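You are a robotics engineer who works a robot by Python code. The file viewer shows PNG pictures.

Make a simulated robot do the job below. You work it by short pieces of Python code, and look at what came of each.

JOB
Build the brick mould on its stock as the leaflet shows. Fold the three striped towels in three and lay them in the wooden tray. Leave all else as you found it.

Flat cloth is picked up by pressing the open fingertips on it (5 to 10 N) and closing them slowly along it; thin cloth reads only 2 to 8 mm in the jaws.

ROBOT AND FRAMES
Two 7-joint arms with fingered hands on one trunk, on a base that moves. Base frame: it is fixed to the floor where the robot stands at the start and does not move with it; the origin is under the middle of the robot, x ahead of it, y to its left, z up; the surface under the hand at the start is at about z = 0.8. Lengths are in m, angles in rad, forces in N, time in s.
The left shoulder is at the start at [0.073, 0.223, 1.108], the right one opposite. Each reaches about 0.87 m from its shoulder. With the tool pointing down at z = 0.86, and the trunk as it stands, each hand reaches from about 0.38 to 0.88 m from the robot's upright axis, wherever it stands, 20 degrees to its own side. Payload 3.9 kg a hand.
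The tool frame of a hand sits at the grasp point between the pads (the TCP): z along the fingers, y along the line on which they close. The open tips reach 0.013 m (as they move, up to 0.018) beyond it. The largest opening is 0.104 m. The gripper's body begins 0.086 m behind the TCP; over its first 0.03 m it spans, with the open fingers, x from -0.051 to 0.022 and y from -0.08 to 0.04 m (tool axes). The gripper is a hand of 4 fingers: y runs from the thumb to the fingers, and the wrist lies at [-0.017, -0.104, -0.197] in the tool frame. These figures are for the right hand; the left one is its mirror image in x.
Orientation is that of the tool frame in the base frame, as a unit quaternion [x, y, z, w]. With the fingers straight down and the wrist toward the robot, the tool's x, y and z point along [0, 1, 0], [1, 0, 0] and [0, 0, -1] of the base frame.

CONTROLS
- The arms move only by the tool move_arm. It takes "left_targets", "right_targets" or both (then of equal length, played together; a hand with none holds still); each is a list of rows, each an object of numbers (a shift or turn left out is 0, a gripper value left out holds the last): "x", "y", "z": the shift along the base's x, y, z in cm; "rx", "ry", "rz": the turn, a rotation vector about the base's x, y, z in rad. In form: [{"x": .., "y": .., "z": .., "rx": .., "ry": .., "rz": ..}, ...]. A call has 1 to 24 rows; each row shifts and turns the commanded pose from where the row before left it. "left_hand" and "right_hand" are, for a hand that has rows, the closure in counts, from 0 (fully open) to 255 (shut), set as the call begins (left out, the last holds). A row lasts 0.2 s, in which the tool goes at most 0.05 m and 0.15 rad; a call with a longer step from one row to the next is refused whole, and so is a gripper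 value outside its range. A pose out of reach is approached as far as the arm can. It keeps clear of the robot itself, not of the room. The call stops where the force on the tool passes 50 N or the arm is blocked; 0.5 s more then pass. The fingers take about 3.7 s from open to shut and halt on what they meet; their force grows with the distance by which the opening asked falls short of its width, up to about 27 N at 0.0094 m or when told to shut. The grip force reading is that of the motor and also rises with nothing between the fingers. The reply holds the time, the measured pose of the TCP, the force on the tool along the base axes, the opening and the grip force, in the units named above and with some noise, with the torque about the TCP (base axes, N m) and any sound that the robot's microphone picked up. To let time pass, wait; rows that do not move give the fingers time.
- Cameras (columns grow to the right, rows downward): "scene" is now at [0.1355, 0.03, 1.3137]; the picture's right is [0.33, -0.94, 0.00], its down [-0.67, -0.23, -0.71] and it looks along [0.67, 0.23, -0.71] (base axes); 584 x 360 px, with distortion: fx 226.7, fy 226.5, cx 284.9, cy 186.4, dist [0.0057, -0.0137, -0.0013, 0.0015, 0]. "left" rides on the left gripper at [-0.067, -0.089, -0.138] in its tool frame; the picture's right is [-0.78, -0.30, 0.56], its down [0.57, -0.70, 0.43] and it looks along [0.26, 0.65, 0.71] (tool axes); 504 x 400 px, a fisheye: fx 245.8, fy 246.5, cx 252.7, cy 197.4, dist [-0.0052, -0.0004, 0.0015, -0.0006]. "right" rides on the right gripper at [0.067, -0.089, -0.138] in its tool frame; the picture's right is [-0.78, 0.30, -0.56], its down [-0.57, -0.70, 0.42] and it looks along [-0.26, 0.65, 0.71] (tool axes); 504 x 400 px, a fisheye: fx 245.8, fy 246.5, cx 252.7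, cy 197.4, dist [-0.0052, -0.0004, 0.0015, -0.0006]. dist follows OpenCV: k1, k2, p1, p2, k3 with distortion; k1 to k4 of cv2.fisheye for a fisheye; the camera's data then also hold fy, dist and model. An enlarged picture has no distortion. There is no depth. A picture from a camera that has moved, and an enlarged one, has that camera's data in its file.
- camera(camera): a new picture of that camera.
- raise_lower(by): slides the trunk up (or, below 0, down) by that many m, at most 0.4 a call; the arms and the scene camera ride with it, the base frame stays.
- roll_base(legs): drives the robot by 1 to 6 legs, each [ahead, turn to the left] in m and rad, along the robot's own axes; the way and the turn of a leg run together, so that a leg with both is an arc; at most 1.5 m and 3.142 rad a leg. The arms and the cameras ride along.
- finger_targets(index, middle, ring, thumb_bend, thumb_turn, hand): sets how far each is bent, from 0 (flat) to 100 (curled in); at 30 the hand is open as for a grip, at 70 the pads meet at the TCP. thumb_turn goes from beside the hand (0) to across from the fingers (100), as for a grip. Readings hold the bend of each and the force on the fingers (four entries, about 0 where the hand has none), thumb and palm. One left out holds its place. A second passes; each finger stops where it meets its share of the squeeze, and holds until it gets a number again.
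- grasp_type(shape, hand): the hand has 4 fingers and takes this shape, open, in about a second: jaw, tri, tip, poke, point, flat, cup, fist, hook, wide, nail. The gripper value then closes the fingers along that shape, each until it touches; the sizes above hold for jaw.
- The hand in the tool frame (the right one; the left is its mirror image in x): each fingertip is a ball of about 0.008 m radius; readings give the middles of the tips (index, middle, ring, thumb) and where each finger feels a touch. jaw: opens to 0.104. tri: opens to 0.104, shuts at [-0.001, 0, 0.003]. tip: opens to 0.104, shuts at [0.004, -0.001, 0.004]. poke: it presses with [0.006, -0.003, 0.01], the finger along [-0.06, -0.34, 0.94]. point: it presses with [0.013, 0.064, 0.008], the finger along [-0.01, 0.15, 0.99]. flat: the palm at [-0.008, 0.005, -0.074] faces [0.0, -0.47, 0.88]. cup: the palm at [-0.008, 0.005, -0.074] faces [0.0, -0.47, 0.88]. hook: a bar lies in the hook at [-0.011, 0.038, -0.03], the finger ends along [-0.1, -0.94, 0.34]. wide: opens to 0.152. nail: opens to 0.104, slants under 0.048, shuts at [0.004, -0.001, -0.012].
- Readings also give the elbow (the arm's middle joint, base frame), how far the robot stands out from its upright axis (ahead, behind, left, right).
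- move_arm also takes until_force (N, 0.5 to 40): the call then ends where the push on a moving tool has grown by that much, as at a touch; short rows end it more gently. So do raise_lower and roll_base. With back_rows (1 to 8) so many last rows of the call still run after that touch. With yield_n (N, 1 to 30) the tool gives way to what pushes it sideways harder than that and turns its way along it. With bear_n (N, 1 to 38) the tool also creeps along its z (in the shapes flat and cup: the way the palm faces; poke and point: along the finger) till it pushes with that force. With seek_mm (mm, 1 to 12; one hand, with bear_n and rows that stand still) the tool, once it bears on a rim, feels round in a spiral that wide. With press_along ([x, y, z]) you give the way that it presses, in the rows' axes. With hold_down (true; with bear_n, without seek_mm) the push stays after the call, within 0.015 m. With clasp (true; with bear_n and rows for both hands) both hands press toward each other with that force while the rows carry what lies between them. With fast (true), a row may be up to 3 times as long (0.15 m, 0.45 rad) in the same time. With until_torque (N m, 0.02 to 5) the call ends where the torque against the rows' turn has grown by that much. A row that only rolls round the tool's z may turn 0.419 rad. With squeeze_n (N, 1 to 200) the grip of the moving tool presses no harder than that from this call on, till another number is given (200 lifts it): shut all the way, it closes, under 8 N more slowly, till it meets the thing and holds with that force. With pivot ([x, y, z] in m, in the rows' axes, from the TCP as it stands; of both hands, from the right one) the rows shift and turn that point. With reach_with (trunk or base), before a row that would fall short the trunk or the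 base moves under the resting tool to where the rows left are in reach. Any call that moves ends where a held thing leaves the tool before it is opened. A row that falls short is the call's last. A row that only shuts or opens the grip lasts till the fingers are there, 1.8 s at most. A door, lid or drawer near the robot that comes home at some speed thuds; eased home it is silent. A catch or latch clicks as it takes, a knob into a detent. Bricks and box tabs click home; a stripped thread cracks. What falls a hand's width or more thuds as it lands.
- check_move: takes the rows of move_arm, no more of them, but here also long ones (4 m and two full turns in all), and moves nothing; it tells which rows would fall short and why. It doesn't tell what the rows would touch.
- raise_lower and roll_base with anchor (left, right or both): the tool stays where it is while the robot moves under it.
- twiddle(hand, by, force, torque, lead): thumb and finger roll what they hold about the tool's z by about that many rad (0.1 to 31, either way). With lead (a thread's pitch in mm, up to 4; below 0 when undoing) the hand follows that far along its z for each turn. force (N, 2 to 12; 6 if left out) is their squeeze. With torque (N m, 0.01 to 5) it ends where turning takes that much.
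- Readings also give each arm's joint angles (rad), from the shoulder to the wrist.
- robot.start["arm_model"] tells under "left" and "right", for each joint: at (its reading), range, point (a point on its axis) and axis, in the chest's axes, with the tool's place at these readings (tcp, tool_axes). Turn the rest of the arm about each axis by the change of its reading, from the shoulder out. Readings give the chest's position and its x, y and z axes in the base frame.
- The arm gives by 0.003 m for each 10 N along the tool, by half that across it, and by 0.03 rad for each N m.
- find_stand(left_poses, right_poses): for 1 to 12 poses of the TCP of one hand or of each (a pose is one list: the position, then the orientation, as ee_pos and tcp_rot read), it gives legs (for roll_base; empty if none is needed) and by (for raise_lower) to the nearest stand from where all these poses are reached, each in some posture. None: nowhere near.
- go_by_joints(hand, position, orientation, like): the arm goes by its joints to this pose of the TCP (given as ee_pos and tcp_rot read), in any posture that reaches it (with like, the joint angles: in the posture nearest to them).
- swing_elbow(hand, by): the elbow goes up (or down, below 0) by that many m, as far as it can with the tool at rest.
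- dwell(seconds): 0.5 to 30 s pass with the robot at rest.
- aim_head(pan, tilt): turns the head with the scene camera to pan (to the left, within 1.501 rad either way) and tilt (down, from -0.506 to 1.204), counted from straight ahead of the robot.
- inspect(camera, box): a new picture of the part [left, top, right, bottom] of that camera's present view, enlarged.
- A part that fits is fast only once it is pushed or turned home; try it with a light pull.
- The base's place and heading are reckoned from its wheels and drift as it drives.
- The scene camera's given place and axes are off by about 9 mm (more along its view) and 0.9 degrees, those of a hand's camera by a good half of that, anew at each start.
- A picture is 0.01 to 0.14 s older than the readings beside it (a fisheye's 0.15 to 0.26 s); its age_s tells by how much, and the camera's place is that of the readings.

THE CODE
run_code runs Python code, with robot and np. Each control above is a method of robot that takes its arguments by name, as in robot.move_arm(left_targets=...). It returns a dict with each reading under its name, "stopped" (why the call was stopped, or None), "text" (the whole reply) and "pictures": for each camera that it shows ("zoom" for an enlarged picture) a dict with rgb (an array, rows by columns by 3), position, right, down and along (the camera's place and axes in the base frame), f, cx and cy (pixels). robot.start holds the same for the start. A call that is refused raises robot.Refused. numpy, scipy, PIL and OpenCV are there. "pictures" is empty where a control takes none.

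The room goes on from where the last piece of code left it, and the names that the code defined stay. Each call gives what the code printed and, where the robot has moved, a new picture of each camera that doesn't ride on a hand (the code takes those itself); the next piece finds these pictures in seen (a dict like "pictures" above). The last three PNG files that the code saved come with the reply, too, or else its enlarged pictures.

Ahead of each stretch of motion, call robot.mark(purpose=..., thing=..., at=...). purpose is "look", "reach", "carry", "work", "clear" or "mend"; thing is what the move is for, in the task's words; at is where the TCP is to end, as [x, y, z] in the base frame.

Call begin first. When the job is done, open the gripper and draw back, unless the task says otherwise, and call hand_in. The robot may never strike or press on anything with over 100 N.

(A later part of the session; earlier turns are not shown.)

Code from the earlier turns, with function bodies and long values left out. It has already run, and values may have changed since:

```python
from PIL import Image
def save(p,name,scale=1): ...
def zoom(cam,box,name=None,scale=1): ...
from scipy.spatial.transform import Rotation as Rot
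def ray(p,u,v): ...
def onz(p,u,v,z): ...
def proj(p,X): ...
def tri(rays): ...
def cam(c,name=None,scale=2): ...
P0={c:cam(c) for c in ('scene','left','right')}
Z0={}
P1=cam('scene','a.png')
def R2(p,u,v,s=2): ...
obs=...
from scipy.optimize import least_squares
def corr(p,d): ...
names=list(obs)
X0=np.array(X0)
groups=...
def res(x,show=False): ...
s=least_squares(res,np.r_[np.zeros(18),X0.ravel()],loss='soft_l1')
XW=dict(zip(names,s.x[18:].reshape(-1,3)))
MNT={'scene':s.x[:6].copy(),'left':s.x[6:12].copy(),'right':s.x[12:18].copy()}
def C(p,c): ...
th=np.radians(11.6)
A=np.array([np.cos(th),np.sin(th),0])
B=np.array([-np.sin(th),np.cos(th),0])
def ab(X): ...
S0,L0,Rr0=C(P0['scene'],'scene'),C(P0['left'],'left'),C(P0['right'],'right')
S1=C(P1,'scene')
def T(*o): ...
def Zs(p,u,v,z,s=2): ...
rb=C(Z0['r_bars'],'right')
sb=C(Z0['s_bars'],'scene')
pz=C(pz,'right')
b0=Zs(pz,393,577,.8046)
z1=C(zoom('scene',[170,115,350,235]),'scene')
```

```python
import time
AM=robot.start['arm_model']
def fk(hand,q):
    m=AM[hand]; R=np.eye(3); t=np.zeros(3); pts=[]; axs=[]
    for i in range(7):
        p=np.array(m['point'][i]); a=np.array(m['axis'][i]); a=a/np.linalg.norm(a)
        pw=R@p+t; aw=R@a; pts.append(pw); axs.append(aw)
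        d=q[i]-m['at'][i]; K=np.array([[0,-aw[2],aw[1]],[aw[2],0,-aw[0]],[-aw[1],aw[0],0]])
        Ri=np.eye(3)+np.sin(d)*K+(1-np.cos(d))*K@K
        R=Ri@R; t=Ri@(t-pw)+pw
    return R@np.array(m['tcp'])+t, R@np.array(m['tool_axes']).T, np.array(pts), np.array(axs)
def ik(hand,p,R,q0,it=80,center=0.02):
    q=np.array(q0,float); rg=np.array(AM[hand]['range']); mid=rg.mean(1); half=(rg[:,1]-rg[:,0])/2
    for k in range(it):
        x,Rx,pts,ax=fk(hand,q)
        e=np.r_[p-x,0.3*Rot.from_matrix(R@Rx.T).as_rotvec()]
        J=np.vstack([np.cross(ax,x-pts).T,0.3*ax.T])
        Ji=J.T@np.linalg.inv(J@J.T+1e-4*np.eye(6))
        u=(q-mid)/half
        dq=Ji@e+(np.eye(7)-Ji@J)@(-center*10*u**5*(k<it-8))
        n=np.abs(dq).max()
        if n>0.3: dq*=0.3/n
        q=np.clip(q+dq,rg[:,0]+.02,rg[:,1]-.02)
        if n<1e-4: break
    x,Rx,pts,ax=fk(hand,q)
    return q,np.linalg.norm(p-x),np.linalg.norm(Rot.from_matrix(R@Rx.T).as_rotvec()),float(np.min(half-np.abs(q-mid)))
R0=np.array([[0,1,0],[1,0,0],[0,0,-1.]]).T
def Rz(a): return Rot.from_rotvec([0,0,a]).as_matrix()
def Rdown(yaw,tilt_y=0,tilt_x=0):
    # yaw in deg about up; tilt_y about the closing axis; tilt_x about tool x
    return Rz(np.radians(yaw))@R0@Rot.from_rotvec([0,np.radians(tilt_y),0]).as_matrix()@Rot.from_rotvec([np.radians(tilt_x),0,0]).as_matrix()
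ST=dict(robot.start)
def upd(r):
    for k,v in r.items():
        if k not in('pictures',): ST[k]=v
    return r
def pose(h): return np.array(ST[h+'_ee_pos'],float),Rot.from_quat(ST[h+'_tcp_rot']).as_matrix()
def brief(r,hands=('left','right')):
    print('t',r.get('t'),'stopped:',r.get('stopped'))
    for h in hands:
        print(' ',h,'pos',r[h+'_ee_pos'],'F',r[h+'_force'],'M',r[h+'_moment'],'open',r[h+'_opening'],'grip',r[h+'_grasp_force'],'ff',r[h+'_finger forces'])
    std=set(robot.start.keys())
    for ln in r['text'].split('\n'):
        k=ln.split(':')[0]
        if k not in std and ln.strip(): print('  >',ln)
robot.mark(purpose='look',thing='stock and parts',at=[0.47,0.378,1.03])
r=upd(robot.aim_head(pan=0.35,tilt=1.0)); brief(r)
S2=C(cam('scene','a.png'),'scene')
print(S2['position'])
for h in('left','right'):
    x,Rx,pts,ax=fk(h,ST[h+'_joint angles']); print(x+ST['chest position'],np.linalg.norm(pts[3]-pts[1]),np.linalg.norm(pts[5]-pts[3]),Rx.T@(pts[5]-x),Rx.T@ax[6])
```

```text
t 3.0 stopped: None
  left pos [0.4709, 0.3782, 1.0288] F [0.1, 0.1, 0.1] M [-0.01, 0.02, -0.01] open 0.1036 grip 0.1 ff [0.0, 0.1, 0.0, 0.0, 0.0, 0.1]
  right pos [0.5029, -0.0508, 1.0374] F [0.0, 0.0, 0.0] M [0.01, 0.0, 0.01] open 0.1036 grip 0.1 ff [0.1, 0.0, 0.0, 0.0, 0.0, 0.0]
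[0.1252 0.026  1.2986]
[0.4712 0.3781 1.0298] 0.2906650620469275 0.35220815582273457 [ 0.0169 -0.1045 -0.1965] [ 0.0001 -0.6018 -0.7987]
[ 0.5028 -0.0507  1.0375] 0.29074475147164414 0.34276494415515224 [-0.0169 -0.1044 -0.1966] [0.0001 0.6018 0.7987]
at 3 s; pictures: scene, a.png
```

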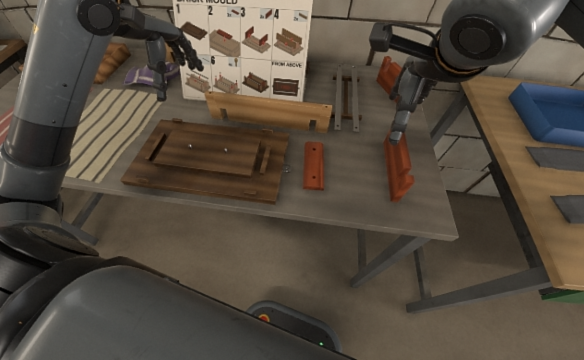

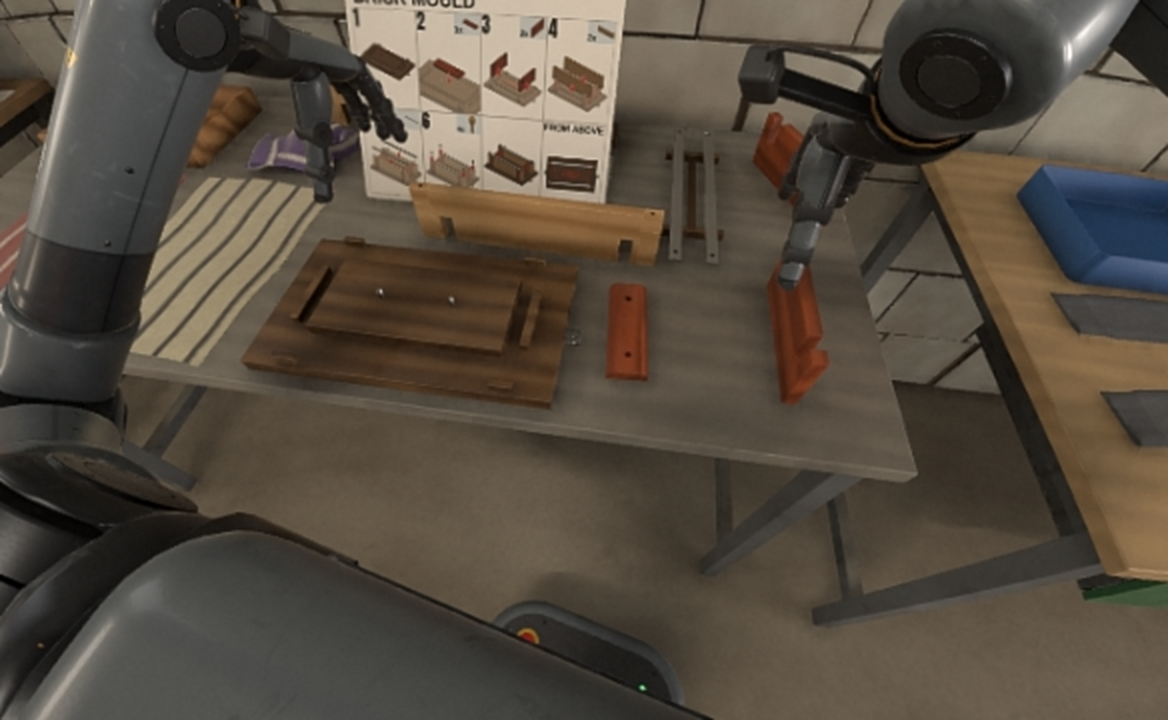

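```python
for u,v in((497,618),(520,603),(550,603),(650,648),(675,672),(683,700)): print(Zs(S2,u,v,0.27))
print('leg',ab(Zs(S2,708,575,0)),'next table leg',ab(Zs(S2,818,624,0)),'next table corner',ab(Zs(S2,1112,575,0.8)),ab(Zs(S2,921,157,0.8)))
for u,v in((235,532),(360,562),(700,712)): print([Zs(S2,u,v,z) for z in (1.1,1.15,1.2)])
rng=np.random.default_rng(0)
def reach(hand,stand,pab,Rab,n=6,q0=None):
    # stand=(a,b,heading deg in table frame,dz)
    Rs=Rz(np.radians(stand[2])); p=Rs.T@(np.array(pab)-[stand[0],stand[1],1.1077+stand[3]]); R=Rs.T@Rab
    best=None; rg=np.array(AM[hand]['range'])
    for i in range(n):
        qi=np.array(AM[hand]['at'] if q0 is None else q0) if i==0 else rg[:,0]+rng.random(7)*(rg[:,1]-rg[:,0])
        q,e,er,m=ik(hand,p,R,qi)
        if e<.002 and er<.02:
            if i==0: return round(m,2),q,'same'
            if best is None or m>best[0]: best=(round(m,2),q,'other')
    return best
tasks={'kick':((.532,-.021,.82),4),'kickP':((.512,.264,.86),90),'e1':((.551,-.23,.87),0),'e2':((.888,-.273,.87),24.6),'eR':((.512,.124,.9),0),'eL':((.512,.405,.9),0),'s1':((.684,.135,.87),90),'sF':((.441,.264,.9),90),'sB':((.584,.264,.9),90),'barA':((.857,-.08,.83),0),'barB':((.857,-.136,.83),0)}
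def table(stand,keys=None):
    print('stand',stand)
    for k,(p,d) in tasks.items():
        if keys and k not in keys: continue
        out=[]
        for h in('left','right'):
            for y in ((d+90+180)%360-180,(d-90+180)%360-180):
                if abs(y)>130: continue
                b=reach(h,stand,p,Rdown(y),n=1)
                if b: out.append(f'{h}{y:.0f}:{b[0]}')
        print('  ',k,out)
table((0,0,-11.6,0)); table((.15,0.0,15,0)); table((.2,0.0,30,0.05)); table((.12,0.05,0,0))
```

```text
[0.1614 0.1937 0.27  ]
[0.2023 0.1613 0.27  ]
[0.2234 0.1039 0.27  ]
[ 0.2168 -0.1073  0.27  ]
[ 0.1949 -0.1617  0.27  ]
[ 0.1571 -0.1854  0.27  ]
leg [ 0.3974 -0.3314  0.    ] next table leg [ 0.3212 -0.6034  0.    ] next table corner [ 0.2878 -0.5468  0.8   ] [ 1.0519 -0.5483  0.8   ]
[array([0.1228, 0.1774, 1.1   ]), array([0.1234, 0.1393, 1.15  ]), array([0.124 , 0.1012, 1.2   ])]
[array([0.1313, 0.1201, 1.1   ]), array([0.1297, 0.0964, 1.15  ]), array([0.1282, 0.0727, 1.2   ])]
[array([ 0.13  , -0.0212,  1.1   ]), array([ 0.1288, -0.0093,  1.15  ]), array([0.1276, 0.0026, 1.2   ])]
stand (0, 0, -11.6, 0)
   kick ['left-86:0.52', 'right-86:0.35']
   kickP ['left0:0.08', 'right0:0.04']
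   e1 ['left-90:0.85', 'right-90:0.41']
   e2 []
   eR ['left-90:0.38']
   eL ['left90:0.31', 'left-90:0.41']
   s1 ['left0:0.64']
   sF ['right0:0.18']
   sB ['left0:0.28']
   barA []
   barB []
stand (0.15, 0.0, 15, 0)
   kick ['left94:0.02', 'left-86:0.38', 'right-86:0.43']
   kickP ['right0:0.58']
   e1 ['left-90:0.43', 'right-90:0.17']
   e2 ['right-65:0.62']
   eR ['left90:0.02', 'left-90:0.16', 'right-90:0.34']
   eL ['left90:0.06', 'left-90:0.48']
   s1 ['left0:0.46', 'right0:0.78']
   sF ['right0:0.54']
   sB ['left0:0.06', 'right0:0.69']
   barA ['right-90:0.33']
   barB ['right-90:0.37']
stand (0.2, 0.0, 30, 0.05)
   kick ['left-86:0.49', 'right-86:0.34']
   kickP ['left0:0.02', 'right0:0.64']
   e1 ['left-90:0.15']
   e2 ['right-65:0.65']
   eR ['left90:0.02', 'left-90:0.22', 'right90:0.08', 'right-90:0.43']
   eL ['left90:0.14', 'left-90:0.53', 'right90:0.27']
   s1 ['left0:0.57', 'right0:0.47']
   sF ['right0:0.57']
   sB ['left0:0.15', 'right0:0.63']
   barA ['right-90:0.39']
   barB ['right-90:0.42']
stand (0.12, 0.05, 0, 0)
   kick ['left-86:0.34', 'right-86:0.45']
   kickP ['right0:0.5']
   e1 ['left-90:0.56', 'right-90:0.31']
   e2 ['right-65:0.36']
   eR ['left90:0.02', 'left-90:0.07', 'right-90:0.34']
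   eL ['left-90:0.44']
   s1 ['left0:0.38', 'right0:0.87']
   sF ['right0:0.5']
   sB ['right0:0.58']
   barA []
   barB []
at 3 s; pictures: none, as the robot has not moved
```

```python
LF=np.array([[0.755,0.036,0.8046],[0.908,0.036,1.068],[0.925,0.463,1.066],[0.769,0.463,0.8046]])
def d_leaf(P):
    o=LF[0]; e1=LF[1]-o; e2=LF[3]-o
    u=np.clip((P-o)@e1/(e1@e1),0,1); v=np.clip((P-o)@e2/(e2@e2),0,1)
    return np.linalg.norm(P-(o+u[:,None]*e1+v[:,None]*e2),axis=1)
def seg(p,q,r,n=8): return [np.r_[p+(q-p)*t,r] for t in np.linspace(0,1,n)]
def spheres(hand,q):
    x,R,pts,ax=fk(hand,q); m=1 if hand=='right' else -1
    tl=lambda a,b,c: x+R@np.array([m*a,b,c])
    S=seg(pts[1],pts[3],.065)+seg(pts[3],pts[5],.05,10)+seg(pts[5]-ax[5]*.015,pts[5]+ax[5]*.015,.052,2)+seg(pts[5],tl(-.017,-.05,-.125),.045,3)
    S+=seg(tl(.03,-.075,-.15),tl(.067,-.092,-.142),.022,3)
    for xx in(-.033,-.012,.006): S+=seg(tl(xx,-.04,-.11),tl(xx,.022,-.078),.019,4)+seg(tl(xx,.022,-.078),tl(xx,.04,-.03),.012,3)
    S+=seg(tl(0,-.035,-.09),tl(0,-.045,-.035),.018,3)
    return np.array(S)
def clear(hand,q,stand):
    S=spheres(hand,q); P=S[:,:3]@Rz(np.radians(stand[2])).T+[stand[0],stand[1],1.1077+stand[3]]
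    return float((d_leaf(P)-S[:,3]).min()),float((1.09-P[:,0]-S[:,3]).min()),float((P[:,2]-S[:,3]-.8046)[P[:,0]>.33].min())
def swivels(hand,p,R,q,n=24):
    # family of solutions round the elbow circle
    out=[];rg=np.array(AM[hand]['range'])
    for sg in(1,-1):
        qq=q.copy()
        for i in range(n):
            x,Rx,pts,ax=fk(hand,qq); J=np.vstack([np.cross(ax,x-pts).T,0.3*ax.T]); nv=np.linalg.svd(J)[2][-1]
            if i==0: d=nv*sg
            else: d=nv*np.sign(nv@d)
            qq,e,er,m=ik(hand,p,R,qq+0.15*d,it=4,center=0)
            if e>.002 or er>.02: break
            out.append((qq.copy(),m))
    return out
def bestclear(hand,stand,pab,Rab,q0=None):
    b=reach(hand,stand,pab,Rab,n=1,q0=q0)
    if not b: return None
    Rs=Rz(np.radians(stand[2])); p=Rs.T@(np.array(pab)-[stand[0],stand[1],1.1077+stand[3]]); R=Rs.T@Rab
    fam=[(b[1],b[0])]+swivels(hand,p,R,b[1],10)
    cs=[min(clear(hand,q,stand)) for q,m in fam]
    i=int(np.argmax(cs)); return round(cs[i],3),round(cs[0],3),fam[i][0].round(2)
t0=time.time()
for stand in [(.2,-.05,45,0.0),(.22,-0.05,60,0.05),(.22,0.05,45,0.1)]:
  for pb in (.056,.176):
    o=[]
    for yaw in (0,25,50,70,90,110):
        for ty in (-70,-45,-20,0,20,45,70):
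            b=bestclear('right',stand,(1.01,pb,.85),Rdown(yaw,ty))
            if b: o.append((b[0],b[1],yaw,ty))
    print(stand,pb,sorted(o,reverse=True)[:6])
print(time.time()-t0)
```

```text
(0.2, -0.05, 45, 0.0) 0.056 [(0.028, 0.028, 0, 45), (0.013, 0.013, 0, 70), (0.003, 0.002, 0, 20), (-0.015, -0.017, 70, -45), (-0.019, -0.019, 25, 0), (-0.031, -0.032, 50, -45)]
(0.2, -0.05, 45, 0.0) 0.176 [(0.013, 0.013, 0, 70), (-0.017, -0.017, 0, 45), (-0.019, -0.019, 25, 20), (-0.028, -0.028, 50, -45), (-0.029, -0.029, 50, -70), (-0.034, -0.034, 70, -70)]
(0.22, -0.05, 60, 0.05) 0.056 [(0.051, 0.05, 110, -45), (0.029, 0.029, 90, -45), (0.028, 0.028, 0, 45), (0.013, 0.013, 0, 70), (0.005, 0.005, 25, 70), (0.004, 0.004, 0, 20)]
(0.22, -0.05, 60, 0.05) 0.176 [(0.013, 0.013, 0, 70), (0.005, 0.005, 25, 70), (-0.013, -0.016, 0, 45), (-0.018, -0.019, 25, 20), (-0.022, -0.023, 110, -45), (-0.027, -0.028, 50, -45)]
(0.22, 0.05, 45, 0.1) 0.056 [(0.05, 0.05, 110, -45), (0.029, 0.029, 90, -45), (0.028, 0.028, 0, 45), (0.013, 0.013, 0, 70), (0.001, 0.001, 0, 20), (-0.016, -0.019, 70, -45)]
(0.22, 0.05, 45, 0.1) 0.176 [(0.013, 0.013, 0, 70), (-0.019, -0.02, 0, 45), (-0.026, -0.027, 110, -45), (-0.027, -0.028, 50, -45), (-0.028, -0.029, 50, -70), (-0.037, -0.037, 70, -45)]
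6.034060716629028
at 3 s; pictures: none, as the robot has not moved
```

```python
from PIL import ImageDraw
def draw(p,name,lines=(),pts=(),balls=(),scale=2,gamma=1.0,txt=()):
    rgb=p['rgb'].astype(np.float32)
    if gamma!=1: rgb=255*(rgb/255)**gamma
    im=Image.fromarray(rgb.astype(np.uint8)); im=im.resize((im.width*scale,im.height*scale),Image.LANCZOS); d=ImageDraw.Draw(im)
    f=lambda X:(proj(p,X)+.5)*scale-.5
    for L in lines:
        P,Q=np.array(L[0]),np.array(L[1]); col=L[2] if len(L)>2 else (0,255,0)
        W=np.linspace(P,Q,12)
        if ((W-p['position'])@p['along']).min()<0.01: continue
        d.line([tuple(x) for x in f(W)],fill=col,width=1)
    for X in pts:
        u,v=f(X)[0]; d.line([(u-5,v),(u+5,v)],fill=(255,255,0)); d.line([(u,v-5),(u,v+5)],fill=(255,255,0))
    for X,rr in balls:
        w=X-p['position']; D=np.linalg.norm(w); w/=D; e1=np.cross(w,[.3,.5,.8]); e1/=np.linalg.norm(e1); e2=np.cross(w,e1)
        t=np.linspace(0,2*np.pi,40)[:,None]
        d.line([tuple(x) for x in f(X+rr*(np.cos(t)*e1+np.sin(t)*e2))],fill=(0,255,255))
    for X,s_ in txt:
        u,v=f(X)[0]; d.text((u+4,v+4),s_,fill=(255,255,0))
    im.save(name)
def tips(h):
    x,R=pose(h); return np.array([x+R@np.array(t) for t in ST[h+'_fingertips']])
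pl=zoom('left',[165,160,335,350]); pr=zoom('right',[180,160,350,355])
draw(pl,'a.png',balls=[(t,.008) for t in tips('left')],gamma=.7)
draw(pr,'b.png',balls=[(t,.008) for t in tips('right')],gamma=.7)
for dz in (0,.08,.15): table((0,0,-11.6,dz),['kick','kickP','e1','eL','s1','sF','sB'])
```

```text
stand (0, 0, -11.6, 0)
   kick ['left-86:0.52', 'right-86:0.35']
   kickP ['left0:0.08', 'right0:0.04']
   e1 ['left-90:0.85', 'right-90:0.41']
   eL ['left90:0.31', 'left-90:0.41']
   s1 ['left0:0.64']
   sF ['right0:0.18']
   sB ['left0:0.28']
stand (0, 0, -11.6, 0.08)
   kick ['left-86:0.64', 'right-86:0.34']
   kickP ['left0:0.2']
   e1 ['left-90:0.77', 'right-90:0.47']
   eL ['left90:0.34', 'left-90:0.5']
   s1 ['left0:0.76']
   sF ['right0:0.07']
   sB ['left0:0.36']
stand (0, 0, -11.6, 0.15)
   kick ['left94:0.02', 'left-86:0.79', 'right-86:0.2']
   kickP ['left0:0.36']
   e1 ['left-90:0.69', 'right-90:0.53']
   eL ['left90:0.18', 'left-90:0.56']
   s1 ['left0:0.9']
   sF ['left0:0.08']
   sB ['left0:0.48']
at 3 s; pictures: a.png, b.png
```

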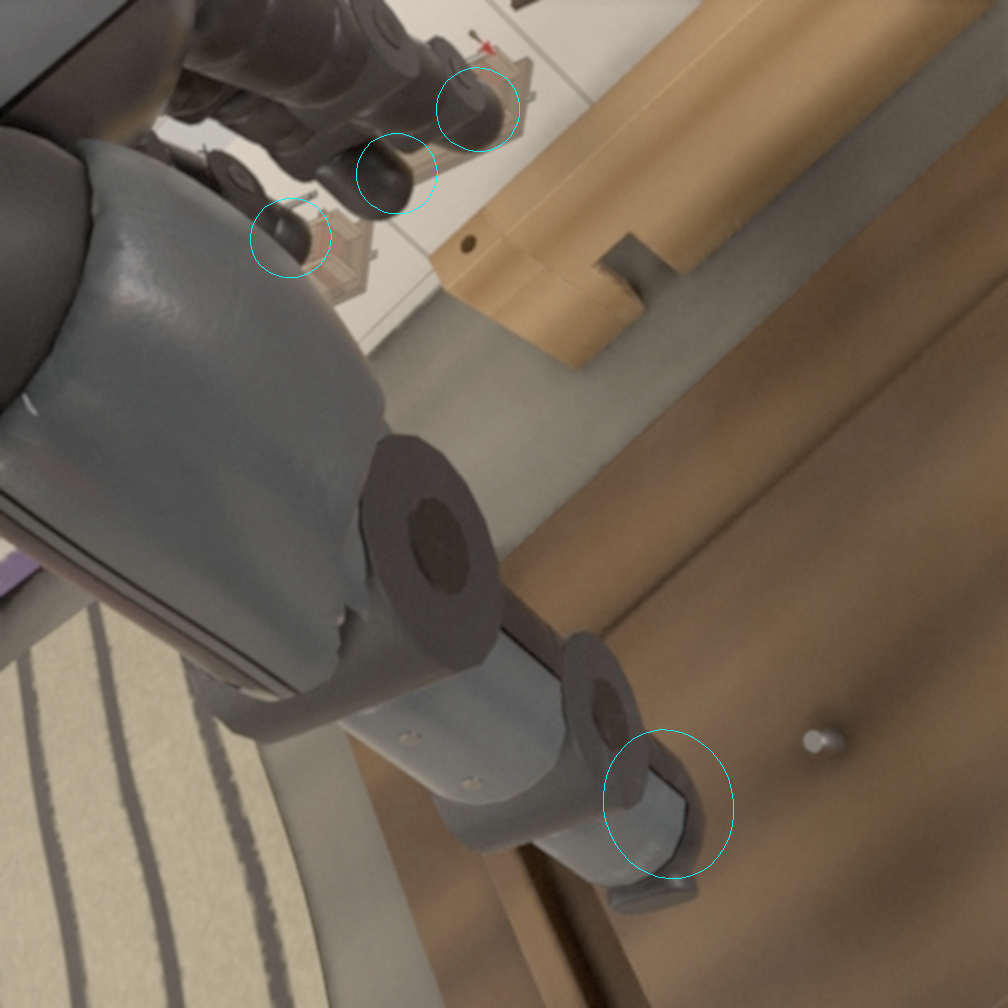

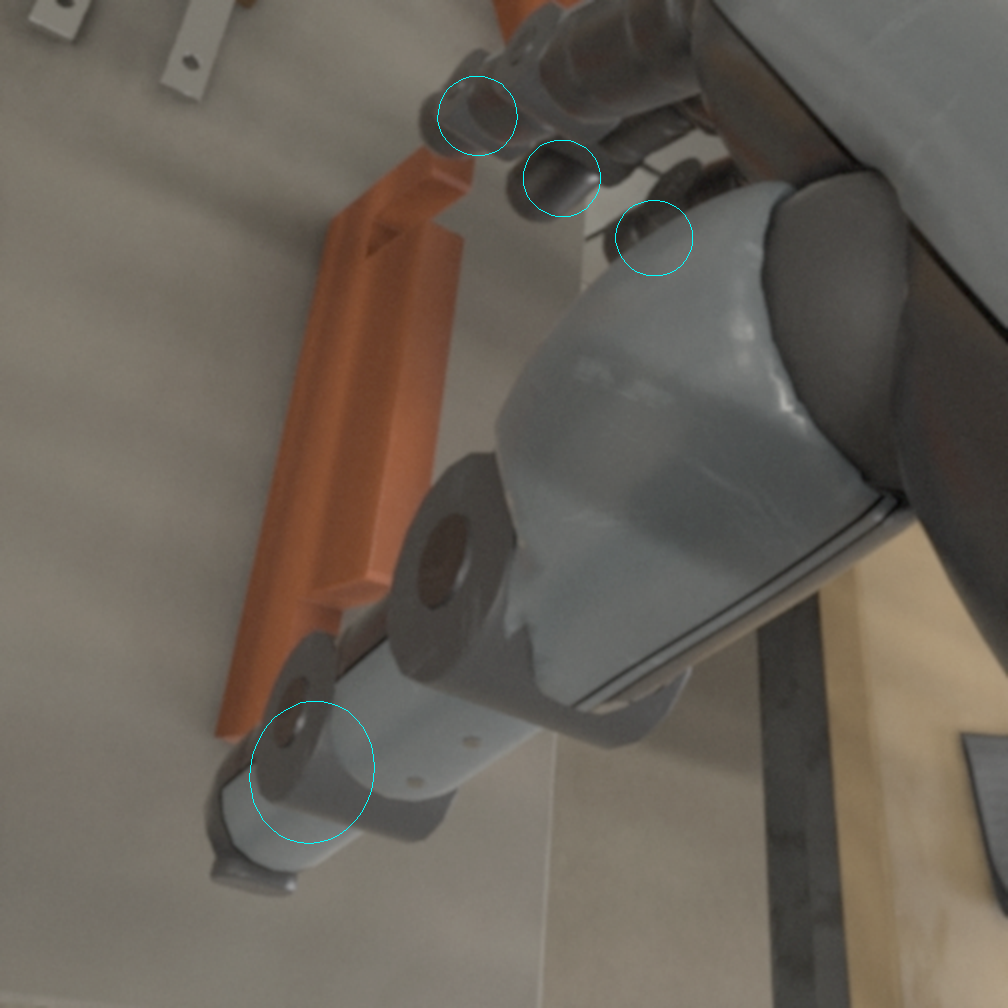

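```python
from scipy.interpolate import CubicSpline, PchipInterpolator
from scipy.spatial.transform import RotationSpline, Slerp
FT={'left':[(pl,tips('left')[i],uv,w) for i,uv,w in((0,(467,114),1),(1,(376,183),1),(2,(275,234),.6),(3,(643,815),.3))],
    'right':[(pr,tips('right')[i],uv,w) for i,uv,w in((0,(455,121),1),(1,(543,186),1),(2,(638,246),.6),(3,(266,803),.3))]}
TP0={'l':pose('left'),'r':pose('right')}
def shift(p,e,c):
    q=dict(p); Re=Rot.from_rotvec(e[3:]).as_matrix()
    q['position']=c+Re@(p['position']-c)+e[:3]
    for k in('right','down','along'): q[k]=Re@p[k]
    return q
def res2(x,show=False):
    d={'s':x[:6],'l':x[6:12],'r':x[12:18]}; E={'l':x[18:24],'r':x[24:30]}; X=dict(zip(names,x[30:].reshape(-1,3)))
    out=[]; Cc={}
    for n in Z0:
        Cc[n]=corr(Z0[n],d[n[0]])
        if n[0]!='s': Cc[n]=shift(Cc[n],E[n[0]],TP0[n[0]][0])
    for k in names:
        for n,u,v in obs[k]:
            o,dd=R2(Cc[n],u,v); w=X[k]-o; out+=list(np.cross(w/np.linalg.norm(w),dd)/0.0008)
    for h in FT:
        for p,t,uv,wt in FT[h]:
            o,dd=R2(corr(p,d[h[0]]),*uv); w=t-o; e=np.cross(w/np.linalg.norm(w),dd); out+=list(wt*e/0.002)
            if show: print(h,round(np.linalg.norm(e)*np.linalg.norm(w)*1000,2))
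    for g in groups:
        z=np.array([X[k][2] for k in g]); out+=list((z-z.mean())/0.0003)
    out+=list(d['s']/[.005,.005,.008,.01,.01,.01])+list(d['l']/[.003,.003,.005,.006,.006,.006])+list(d['r']/[.003,.003,.005,.006,.006,.006])
    for h in 'lr': out+=list(E[h]/[.0025,.0025,.0025,.005,.005,.005])
    out.append((np.linalg.norm(X['dowL']-X['dowR'])-np.linalg.norm(X['kickFar']-X['kickNear']))/0.0003)
    out.append((np.linalg.norm(X['sideHL']-X['sideHR'])-np.linalg.norm(X['barAn']-X['barAf']))/0.0005)
    out.append((np.linalg.norm(X['sideHL']-X['sideHR'])-np.linalg.norm(X['barBn']-X['barBf']))/0.0005)
    return np.array(out)
s2=least_squares(res2,np.r_[s.x[:18],np.zeros(12),s.x[18:]],loss='soft_l1')
res2(s2.x,True); print(s2.x[:30].reshape(5,6))
XW=dict(zip(names,s2.x[30:].reshape(-1,3)))
MNT={'scene':s2.x[:6].copy(),'left':s2.x[6:12].copy(),'right':s2.x[12:18].copy()}
for k in('kickFar','kickNear','dowL','dowR','stockFR','stockFR_b','platFR','platFL','platBR','sideHR','sideHL','e1far_b','e1near_b','e1mid_t'): print(k,XW[k])

def plan(hand,wps,vmax=.042,wmax=.13,n=None,ramp=2.5,start=None):
    # smooth path through way points [(pos,R)], from the present pose; gives the poses of the rows
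    p0,Rc=pose(hand) if start is None else start
    P=np.array([p0]+[np.array(w[0],float) for w in wps]); Rs=Rot.from_matrix([Rc]+[w[1] for w in wps])
    dl=np.maximum(np.linalg.norm(np.diff(P,axis=0),axis=1)/vmax,(Rs[1:]*Rs[:-1].inv()).magnitude()/wmax)+1e-3
    u=np.r_[0,np.cumsum(dl)]
    rel=np.zeros((len(P),3))
    fp=PchipInterpolator(u,P) if len(P)>2 else (lambda t:P[0]+np.outer(np.atleast_1d(t)/u[-1],P[1]-P[0]))
    fr=Slerp(u,Rs)
    tt=np.linspace(0,u[-1],400); PP=fp(tt); RR=fr(tt)
    c=np.r_[0,np.cumsum(np.maximum(np.linalg.norm(np.diff(PP,axis=0),axis=1)/vmax,(RR[1:]*RR[:-1].inv()).magnitude()/wmax)+1e-9)]
    need=int(np.ceil(c[-1]+ramp*min(1,c[-1]/3)*.8))
    if n is None: n=max(need,1)
    k=np.arange(n)+.5; v=np.minimum(1,np.minimum(k+.3,n-k+.3)/ramp); cs=np.cumsum(v)/v.sum()*c[-1]
    t=np.clip(np.interp(cs,c,tt),0,u[-1]); t[-1]=u[-1]
    return (p0,Rc),fp(t),fr(t).as_matrix(),need
def torows(st,P,Rm):
    rows=[];p,Rp=st
    for q,Rq in zip(P,Rm):
        d=(q-p)*100; w=Rot.from_matrix(Rq@Rp.T).as_rotvec()
        rows.append(dict(x=float(d[0]),y=float(d[1]),z=float(d[2]),rx=float(w[0]),ry=float(w[1]),rz=float(w[2]))); p,Rp=q,Rq
    return rows
def mkrows(left=None,right=None,n=None,hold=0,**kw):
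    W={h:w for h,w in(('left',left),('right',right)) if w}
    N=max(max(plan(h,w,**kw)[3] for h,w in W.items()),n or 1)
    out={}
    for h,w in W.items():
        st,P,Rm,_=plan(h,w,n=N,**kw); out[h+'_targets']=torows(st,P,Rm)+[dict(x=0.)]*hold
    return out
def chk(left=None,right=None,**kw):
    rows=mkrows(left,right,**kw); print('rows',[len(v) for v in rows.values()])
    print(robot.check_move(**rows)['text'])
def go(left=None,right=None,n=None,hold=0,vmax=.042,wmax=.13,ramp=2.5,quiet=False,**kw):
    rows=mkrows(left,right,n=n,hold=hold,vmax=vmax,wmax=wmax,ramp=ramp)
    r=upd(robot.move_arm(**rows,**kw))
    if not quiet: brief(r,[k[:-8] for k in rows])
    return r
kc=(XW['kickFar']+XW['kickNear'])/2; kd=XW['kickFar']-XW['kickNear']; kyaw=np.degrees(np.arctan2(kd[1],kd[0])); print(kc,kyaw)
chk(left=[([kc[0],kc[1],.89],Rdown(kyaw-90))],right=[([.5,-.40,1.1],Rdown(-40))])
```

```text
left 0.36
left 1.78
left 1.33
left 0.5
right 0.19
right 0.24
right 0.24
right 0.85
[[ 0.0063 -0.0066  0.0009  0.0135 -0.0001 -0.0043]
 [ 0.0027 -0.0002  0.0016  0.0041 -0.0006 -0.0128]
 [ 0.0049 -0.0032  0.0045 -0.0087 -0.0019  0.0011]
 [-0.0001  0.0007 -0.0006 -0.0008 -0.0058  0.0031]
 [-0.0011  0.     -0.0001  0.0009  0.0078 -0.0069]]
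kickFar [0.5782 0.0973 0.8198]
kickNear [0.4832 0.0708 0.8198]
dowL [0.4431 0.408  0.8555]
dowR [0.4634 0.3114 0.8555]
stockFR [0.379  0.1381 0.8235]
stockFR_b [0.3797 0.1394 0.8042]
platFR [0.4184 0.2193 0.8413]
platFL [0.3655 0.4751 0.8413]
platBR [0.5412 0.2452 0.8412]
sideHR [0.6762 0.0989 0.8927]
sideHL [0.6188 0.4378 0.8927]
e1far_b [ 0.6919 -0.088   0.8041]
e1near_b [ 0.4895 -0.1297  0.8042]
e1mid_t [ 0.5289 -0.1212  0.8929]
[0.5307 0.084  0.8198] 15.587485855862822
rows [12, 12]
every row is in reach
left fingertips at the last pose, as now bent (base frame): [[0.535, 0.024, 0.887], [0.557, 0.029, 0.886], [0.58, 0.035, 0.89], [0.514, 0.142, 0.889]]
right fingertips at the last pose, as now bent (base frame): [[0.553, -0.428, 1.097], [0.539, -0.446, 1.096], [0.523, -0.464, 1.1], [0.454, -0.361, 1.099]]
at 3 s; pictures: scene
```

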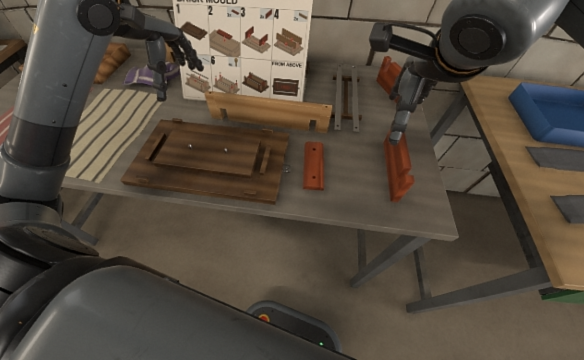

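```python
robot.mark(purpose='reach',thing='red plate (frog) of the brick mould',at=[float(kc[0]),float(kc[1]),.82])
r=upd(robot.raise_lower(by=0.12,anchor='left')); brief(r)
r=go(left=[([kc[0],kc[1],.872],Rdown(kyaw-90))],right=[([.52,-.40,1.12],Rdown(-40))],left_hand=85)
print(r['text'])
p=cam('left','a.png')
```

```text
t 5.5 stopped: None
  left pos [0.4713, 0.3785, 1.0282] F [0.0, 0.2, 0.1] M [-0.03, 0.01, -0.01] open 0.1036 grip 0.0 ff [0.1, 0.0, 0.0, 0.0, 0.0, 0.1]
  right pos [0.5029, -0.0503, 1.1571] F [-0.2, 0.0, 0.0] M [0.02, -0.04, 0.0] open 0.1036 grip 0.1 ff [0.1, 0.0, 0.0, 0.0, 0.0, 0.0]
t 8.3 stopped: None
  left pos [0.5305, 0.0839, 0.872] F [-0.5, 0.8, -0.4] M [-0.14, -0.07, 0.04] open 0.0707 grip 0.1 ff [0.0, 0.0, 0.0, 0.1, 0.0, 0.0]
  right pos [0.5201, -0.4007, 1.1199] F [-1.0, 0.6, -1.9] M [-0.15, -0.24, -0.03] open 0.1036 grip 0.0 ff [0.0, 0.0, 0.0, 0.0, 0.1, 0.1]
  > left joints allow a turn about the tool's z of: [2.967, -2.443]
  > right joints allow a turn about the tool's z of: [5.236, -0.698]
t: 8.3
left_ee_pos: [0.5305, 0.0839, 0.872]
left_tcp_rot: [0.991, 0.133, 0.003, 0.0]
left_force: [-0.5, 0.8, -0.4]
left_moment: [-0.14, -0.07, 0.04]
left_opening: 0.0707
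left_grasp_force: 0.1
left_shape: jaw
left_bend: [43.0, 43.0, 43.0, 43.0, 99.0]
left_finger forces: [0.0, 0.0, 0.0, 0.1, 0.0, 0.0]
left_fingertips: [[-0.0118, 0.0423, 0.0037], [0.0102, 0.0437, 0.0044], [0.0331, 0.0426, 0.0002], [0.0007, -0.0429, 0.0034]]
left_joint angles: [0.44, 0.639, -0.564, 1.862, 1.121, -1.253, -0.538]
left_elbow: [0.2201, 0.371, 1.0238]
right_ee_pos: [0.5201, -0.4007, 1.1199]
right_tcp_rot: [0.907, 0.422, 0.001, -0.001]
right_force: [-1.0, 0.6, -1.9]
right_moment: [-0.15, -0.24, -0.03]
right_opening: 0.1036
right_grasp_force: 0.0
right_shape: jaw
right_bend: [30.0, 30.0, 30.0, 30.0, 98.0]
right_finger forces: [0.0, 0.0, 0.0, 0.0, 0.1, 0.1]
right_fingertips: [[0.0117, 0.0588, 0.0034], [-0.0113, 0.0599, 0.0039], [-0.0354, 0.0597, 0.0008], [-0.0001, -0.0598, 0.0007]]
right_joint angles: [0.922, 1.848, -0.754, 1.902, -1.824, 1.328, -2.002]
right_elbow: [0.1209, -0.496, 1.322]
left joints allow a turn about the tool's z of: [2.967, -2.443]
right joints allow a turn about the tool's z of: [5.236, -0.698]
trunk travel left (down, up): [-0.68, 0.26]
robot x, y, heading: [-0.0013, -0.0023, -0.001]
stands out: [0.59, 0.24, 0.45, 0.57]
chest position: [0.0002, 0.0, 1.2281]
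chest axes: [[1.0, 0.0, -0.0002], [0.0, 1.0, 0.0001], [0.0002, -0.0001, 1.0]]
head pan, tilt: [0.349, 1.0]
at 8 s; pictures: scene, a.png
```

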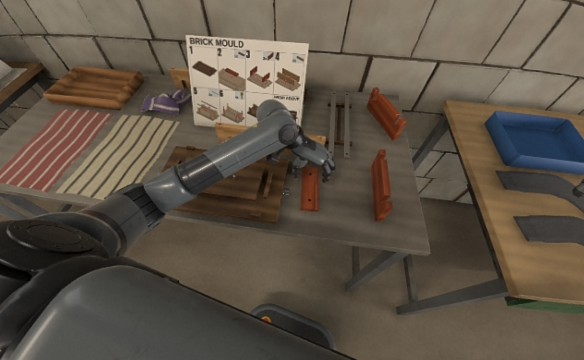

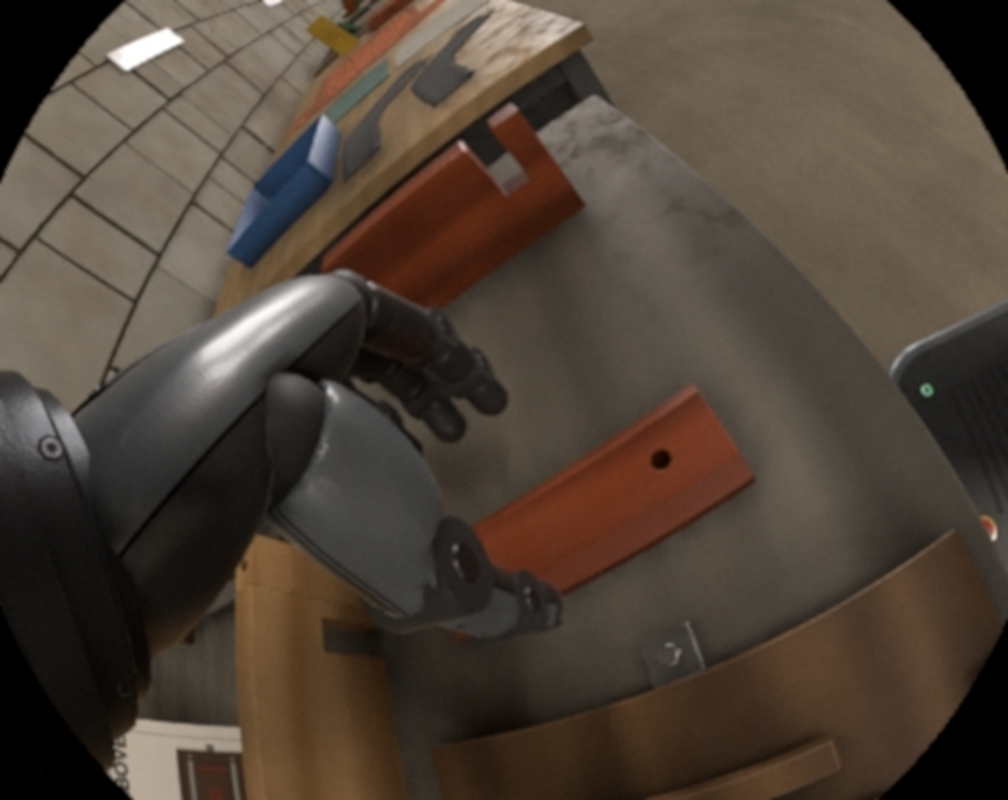

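```python
ZT=0.8042
def Tm(p,yaw): return (np.array(p,float),Rz(np.radians(yaw)))
def ap(T_,X): return np.array(X,float)@T_[1].T+T_[0]
def boxl(lo,hi):
    (a,b,c),(d,e,f)=lo,hi; V=[(a,b),(d,b),(d,e),(a,e)]; L=[]
    for i in range(4):
        j=(i+1)%4; L+=[((*V[i],c),(*V[j],c)),((*V[i],f),(*V[j],f)),((*V[i],c),(*V[i],f))]
    return L
def xl(T_,L,col=(0,255,0)): return [(ap(T_,a),ap(T_,b),col) for a,b in L]
KL=boxl((-.079,-.025,0),(.079,.025,.0095))+[((-.079,y,.0156),(.079,y,.0156)) for y in(-.016,.016)]
Tk=Tm([kc[0],kc[1],ZT],kyaw)
V1=zoom('left',[215,170,395,350])
draw(C(V1,'left'),'a.png',lines=xl(Tk,KL),pts=[XW['kickFar'],XW['kickNear'],XW['screw']],balls=[(t,.0075) for t in tips('left')],gamma=.8)
V2=zoom('left',[150,40,310,200]); draw(C(V2,'left'),'b.png',pts=[XW['e1near_b'],XW['e1mid_t']],gamma=.8)
V3=zoom('scene',[20,50,220,200],'c.png',2)
```

```text
at 8 s; pictures: a.png, b.png, c.png
```

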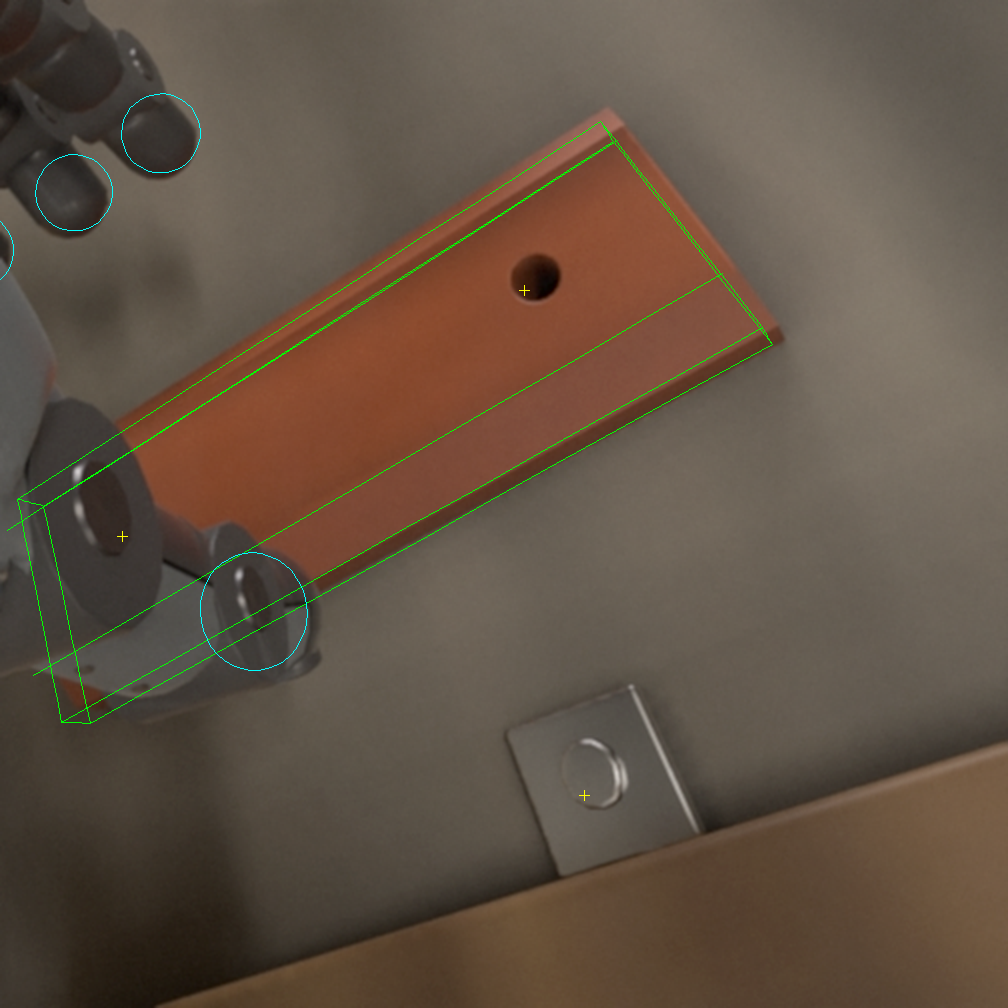

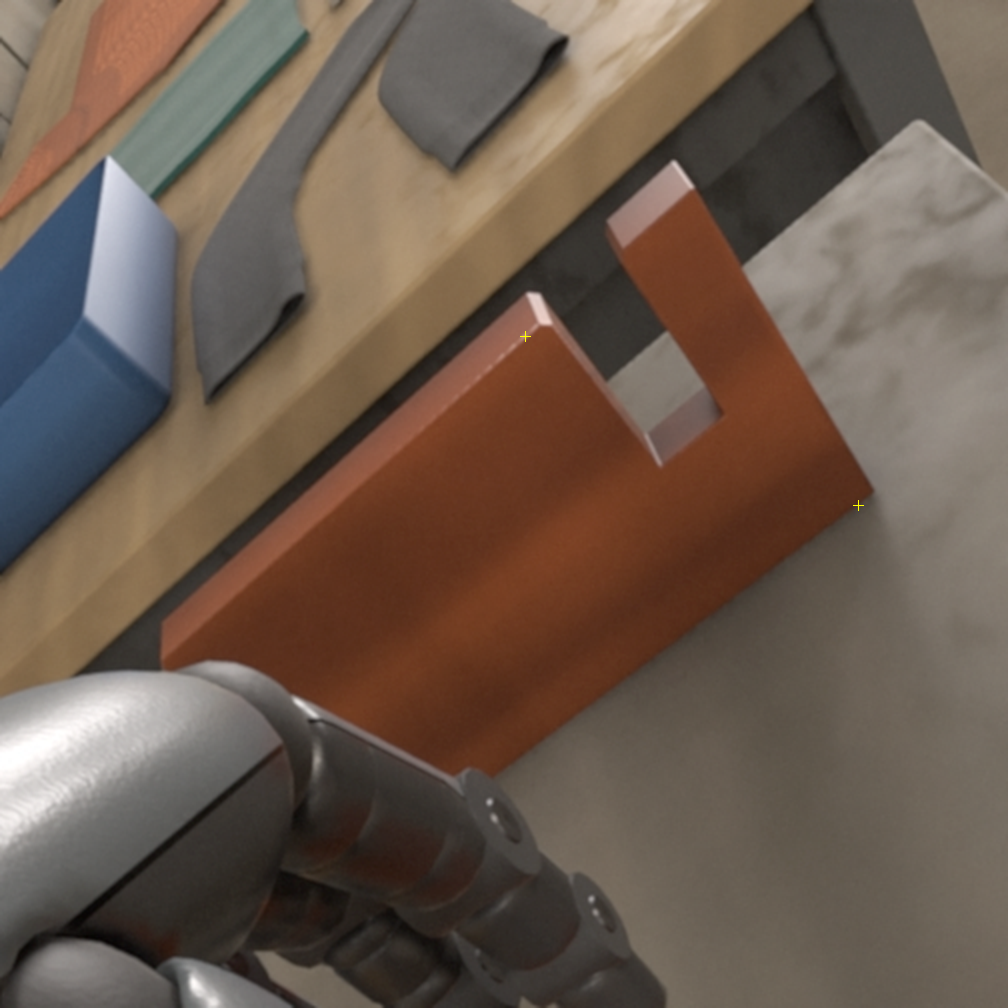

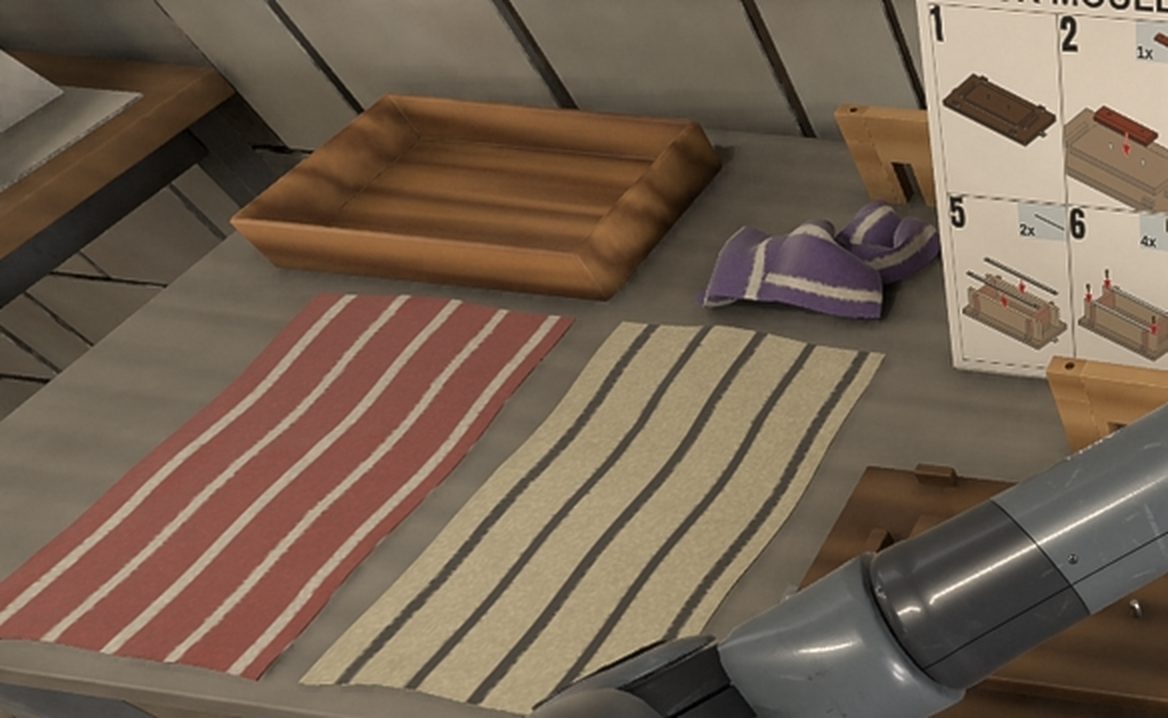

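```python
h=Zs(C(V1,'left'),535.5,277,.8198); dlt=h-XW['kickNear']; print(dlt)
g=kc+dlt; Rk=Rdown(kyaw-90)
r=go(left=[([g[0],g[1],.824],Rk)],left_hand=100,vmax=.02)
r=go(left=[([g[0],g[1],.812],Rk)],vmax=.003,ramp=1,until_force=2.5)
print(ST['left_fingertips'])
V=zoom('left',[190,160,380,350]); draw(C(V,'left'),'a.png',lines=xl(Tm([g[0],g[1],ZT],kyaw),KL),balls=[(t,.0075) for t in tips('left')],gamma=.8)
```

```text
[-0.0026 -0.0019  0.    ]
t 9.6 stopped: None
  left pos [0.5278, 0.0812, 0.8258] F [-0.3, -0.2, 1.1] M [-0.14, -0.02, 0.0] open 0.0644 grip 0.0 ff [0.8, 0.4, 0.1, 0.0, 0.1, 0.1]
  > left_touch: [[-0.0097, 0.0346, 0.0102], [0.0098, 0.0371, 0.0101], -, -]
  > left joints allow a turn about the tool's z of: [2.793, -2.094]
t 10.9 stopped: stopped in row 4 (left hand): the force on the tool changed by as much as was asked; the commanded pose now lies on the row's line, as far along as the tool got
  left pos [0.5281, 0.0814, 0.8214] F [0.0, -0.2, 0.6] M [-0.08, -0.04, 0.02] open 0.0644 grip 0.0 ff [0.9, 0.0, 0.0, 0.0, 0.1, 0.0]
  > left_touch: [[-0.0112, 0.0342, 0.0103], -, -, -]
  > left joints allow a turn about the tool's z of: [2.793, -2.094]
  > stopped in row 4 (left hand): the force on the tool changed by as much as was asked; the commanded pose now lies on the row's line, as far along as the tool got
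[[-0.0105, 0.0388, 0.0043], [0.011, 0.0391, 0.0037], [0.0334, 0.0398, 0.0002], [-0.0002, -0.0397, 0.0032]]
at 11 s; pictures: scene, a.png
```

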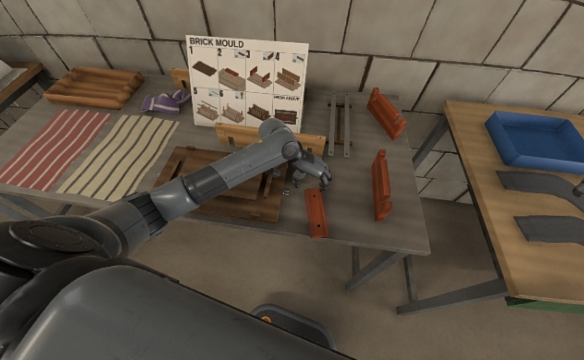

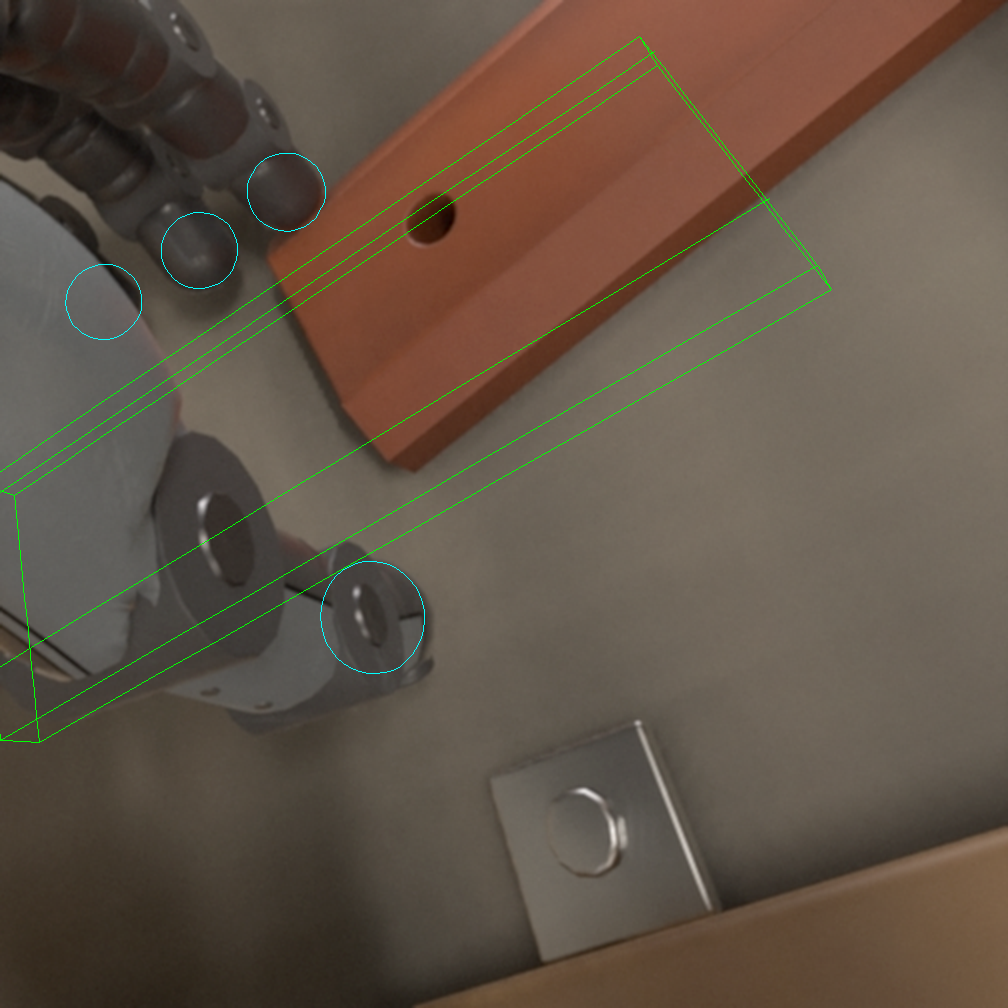

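```python
V4=zoom('left',[230,100,420,290]); V5=zoom('scene',[270,160,370,245])
save(V4,'a.png',2); save(V5,'b.png',2); cam('left','c.png')
```

```text
at 11 s; pictures: a.png, b.png, c.png
```

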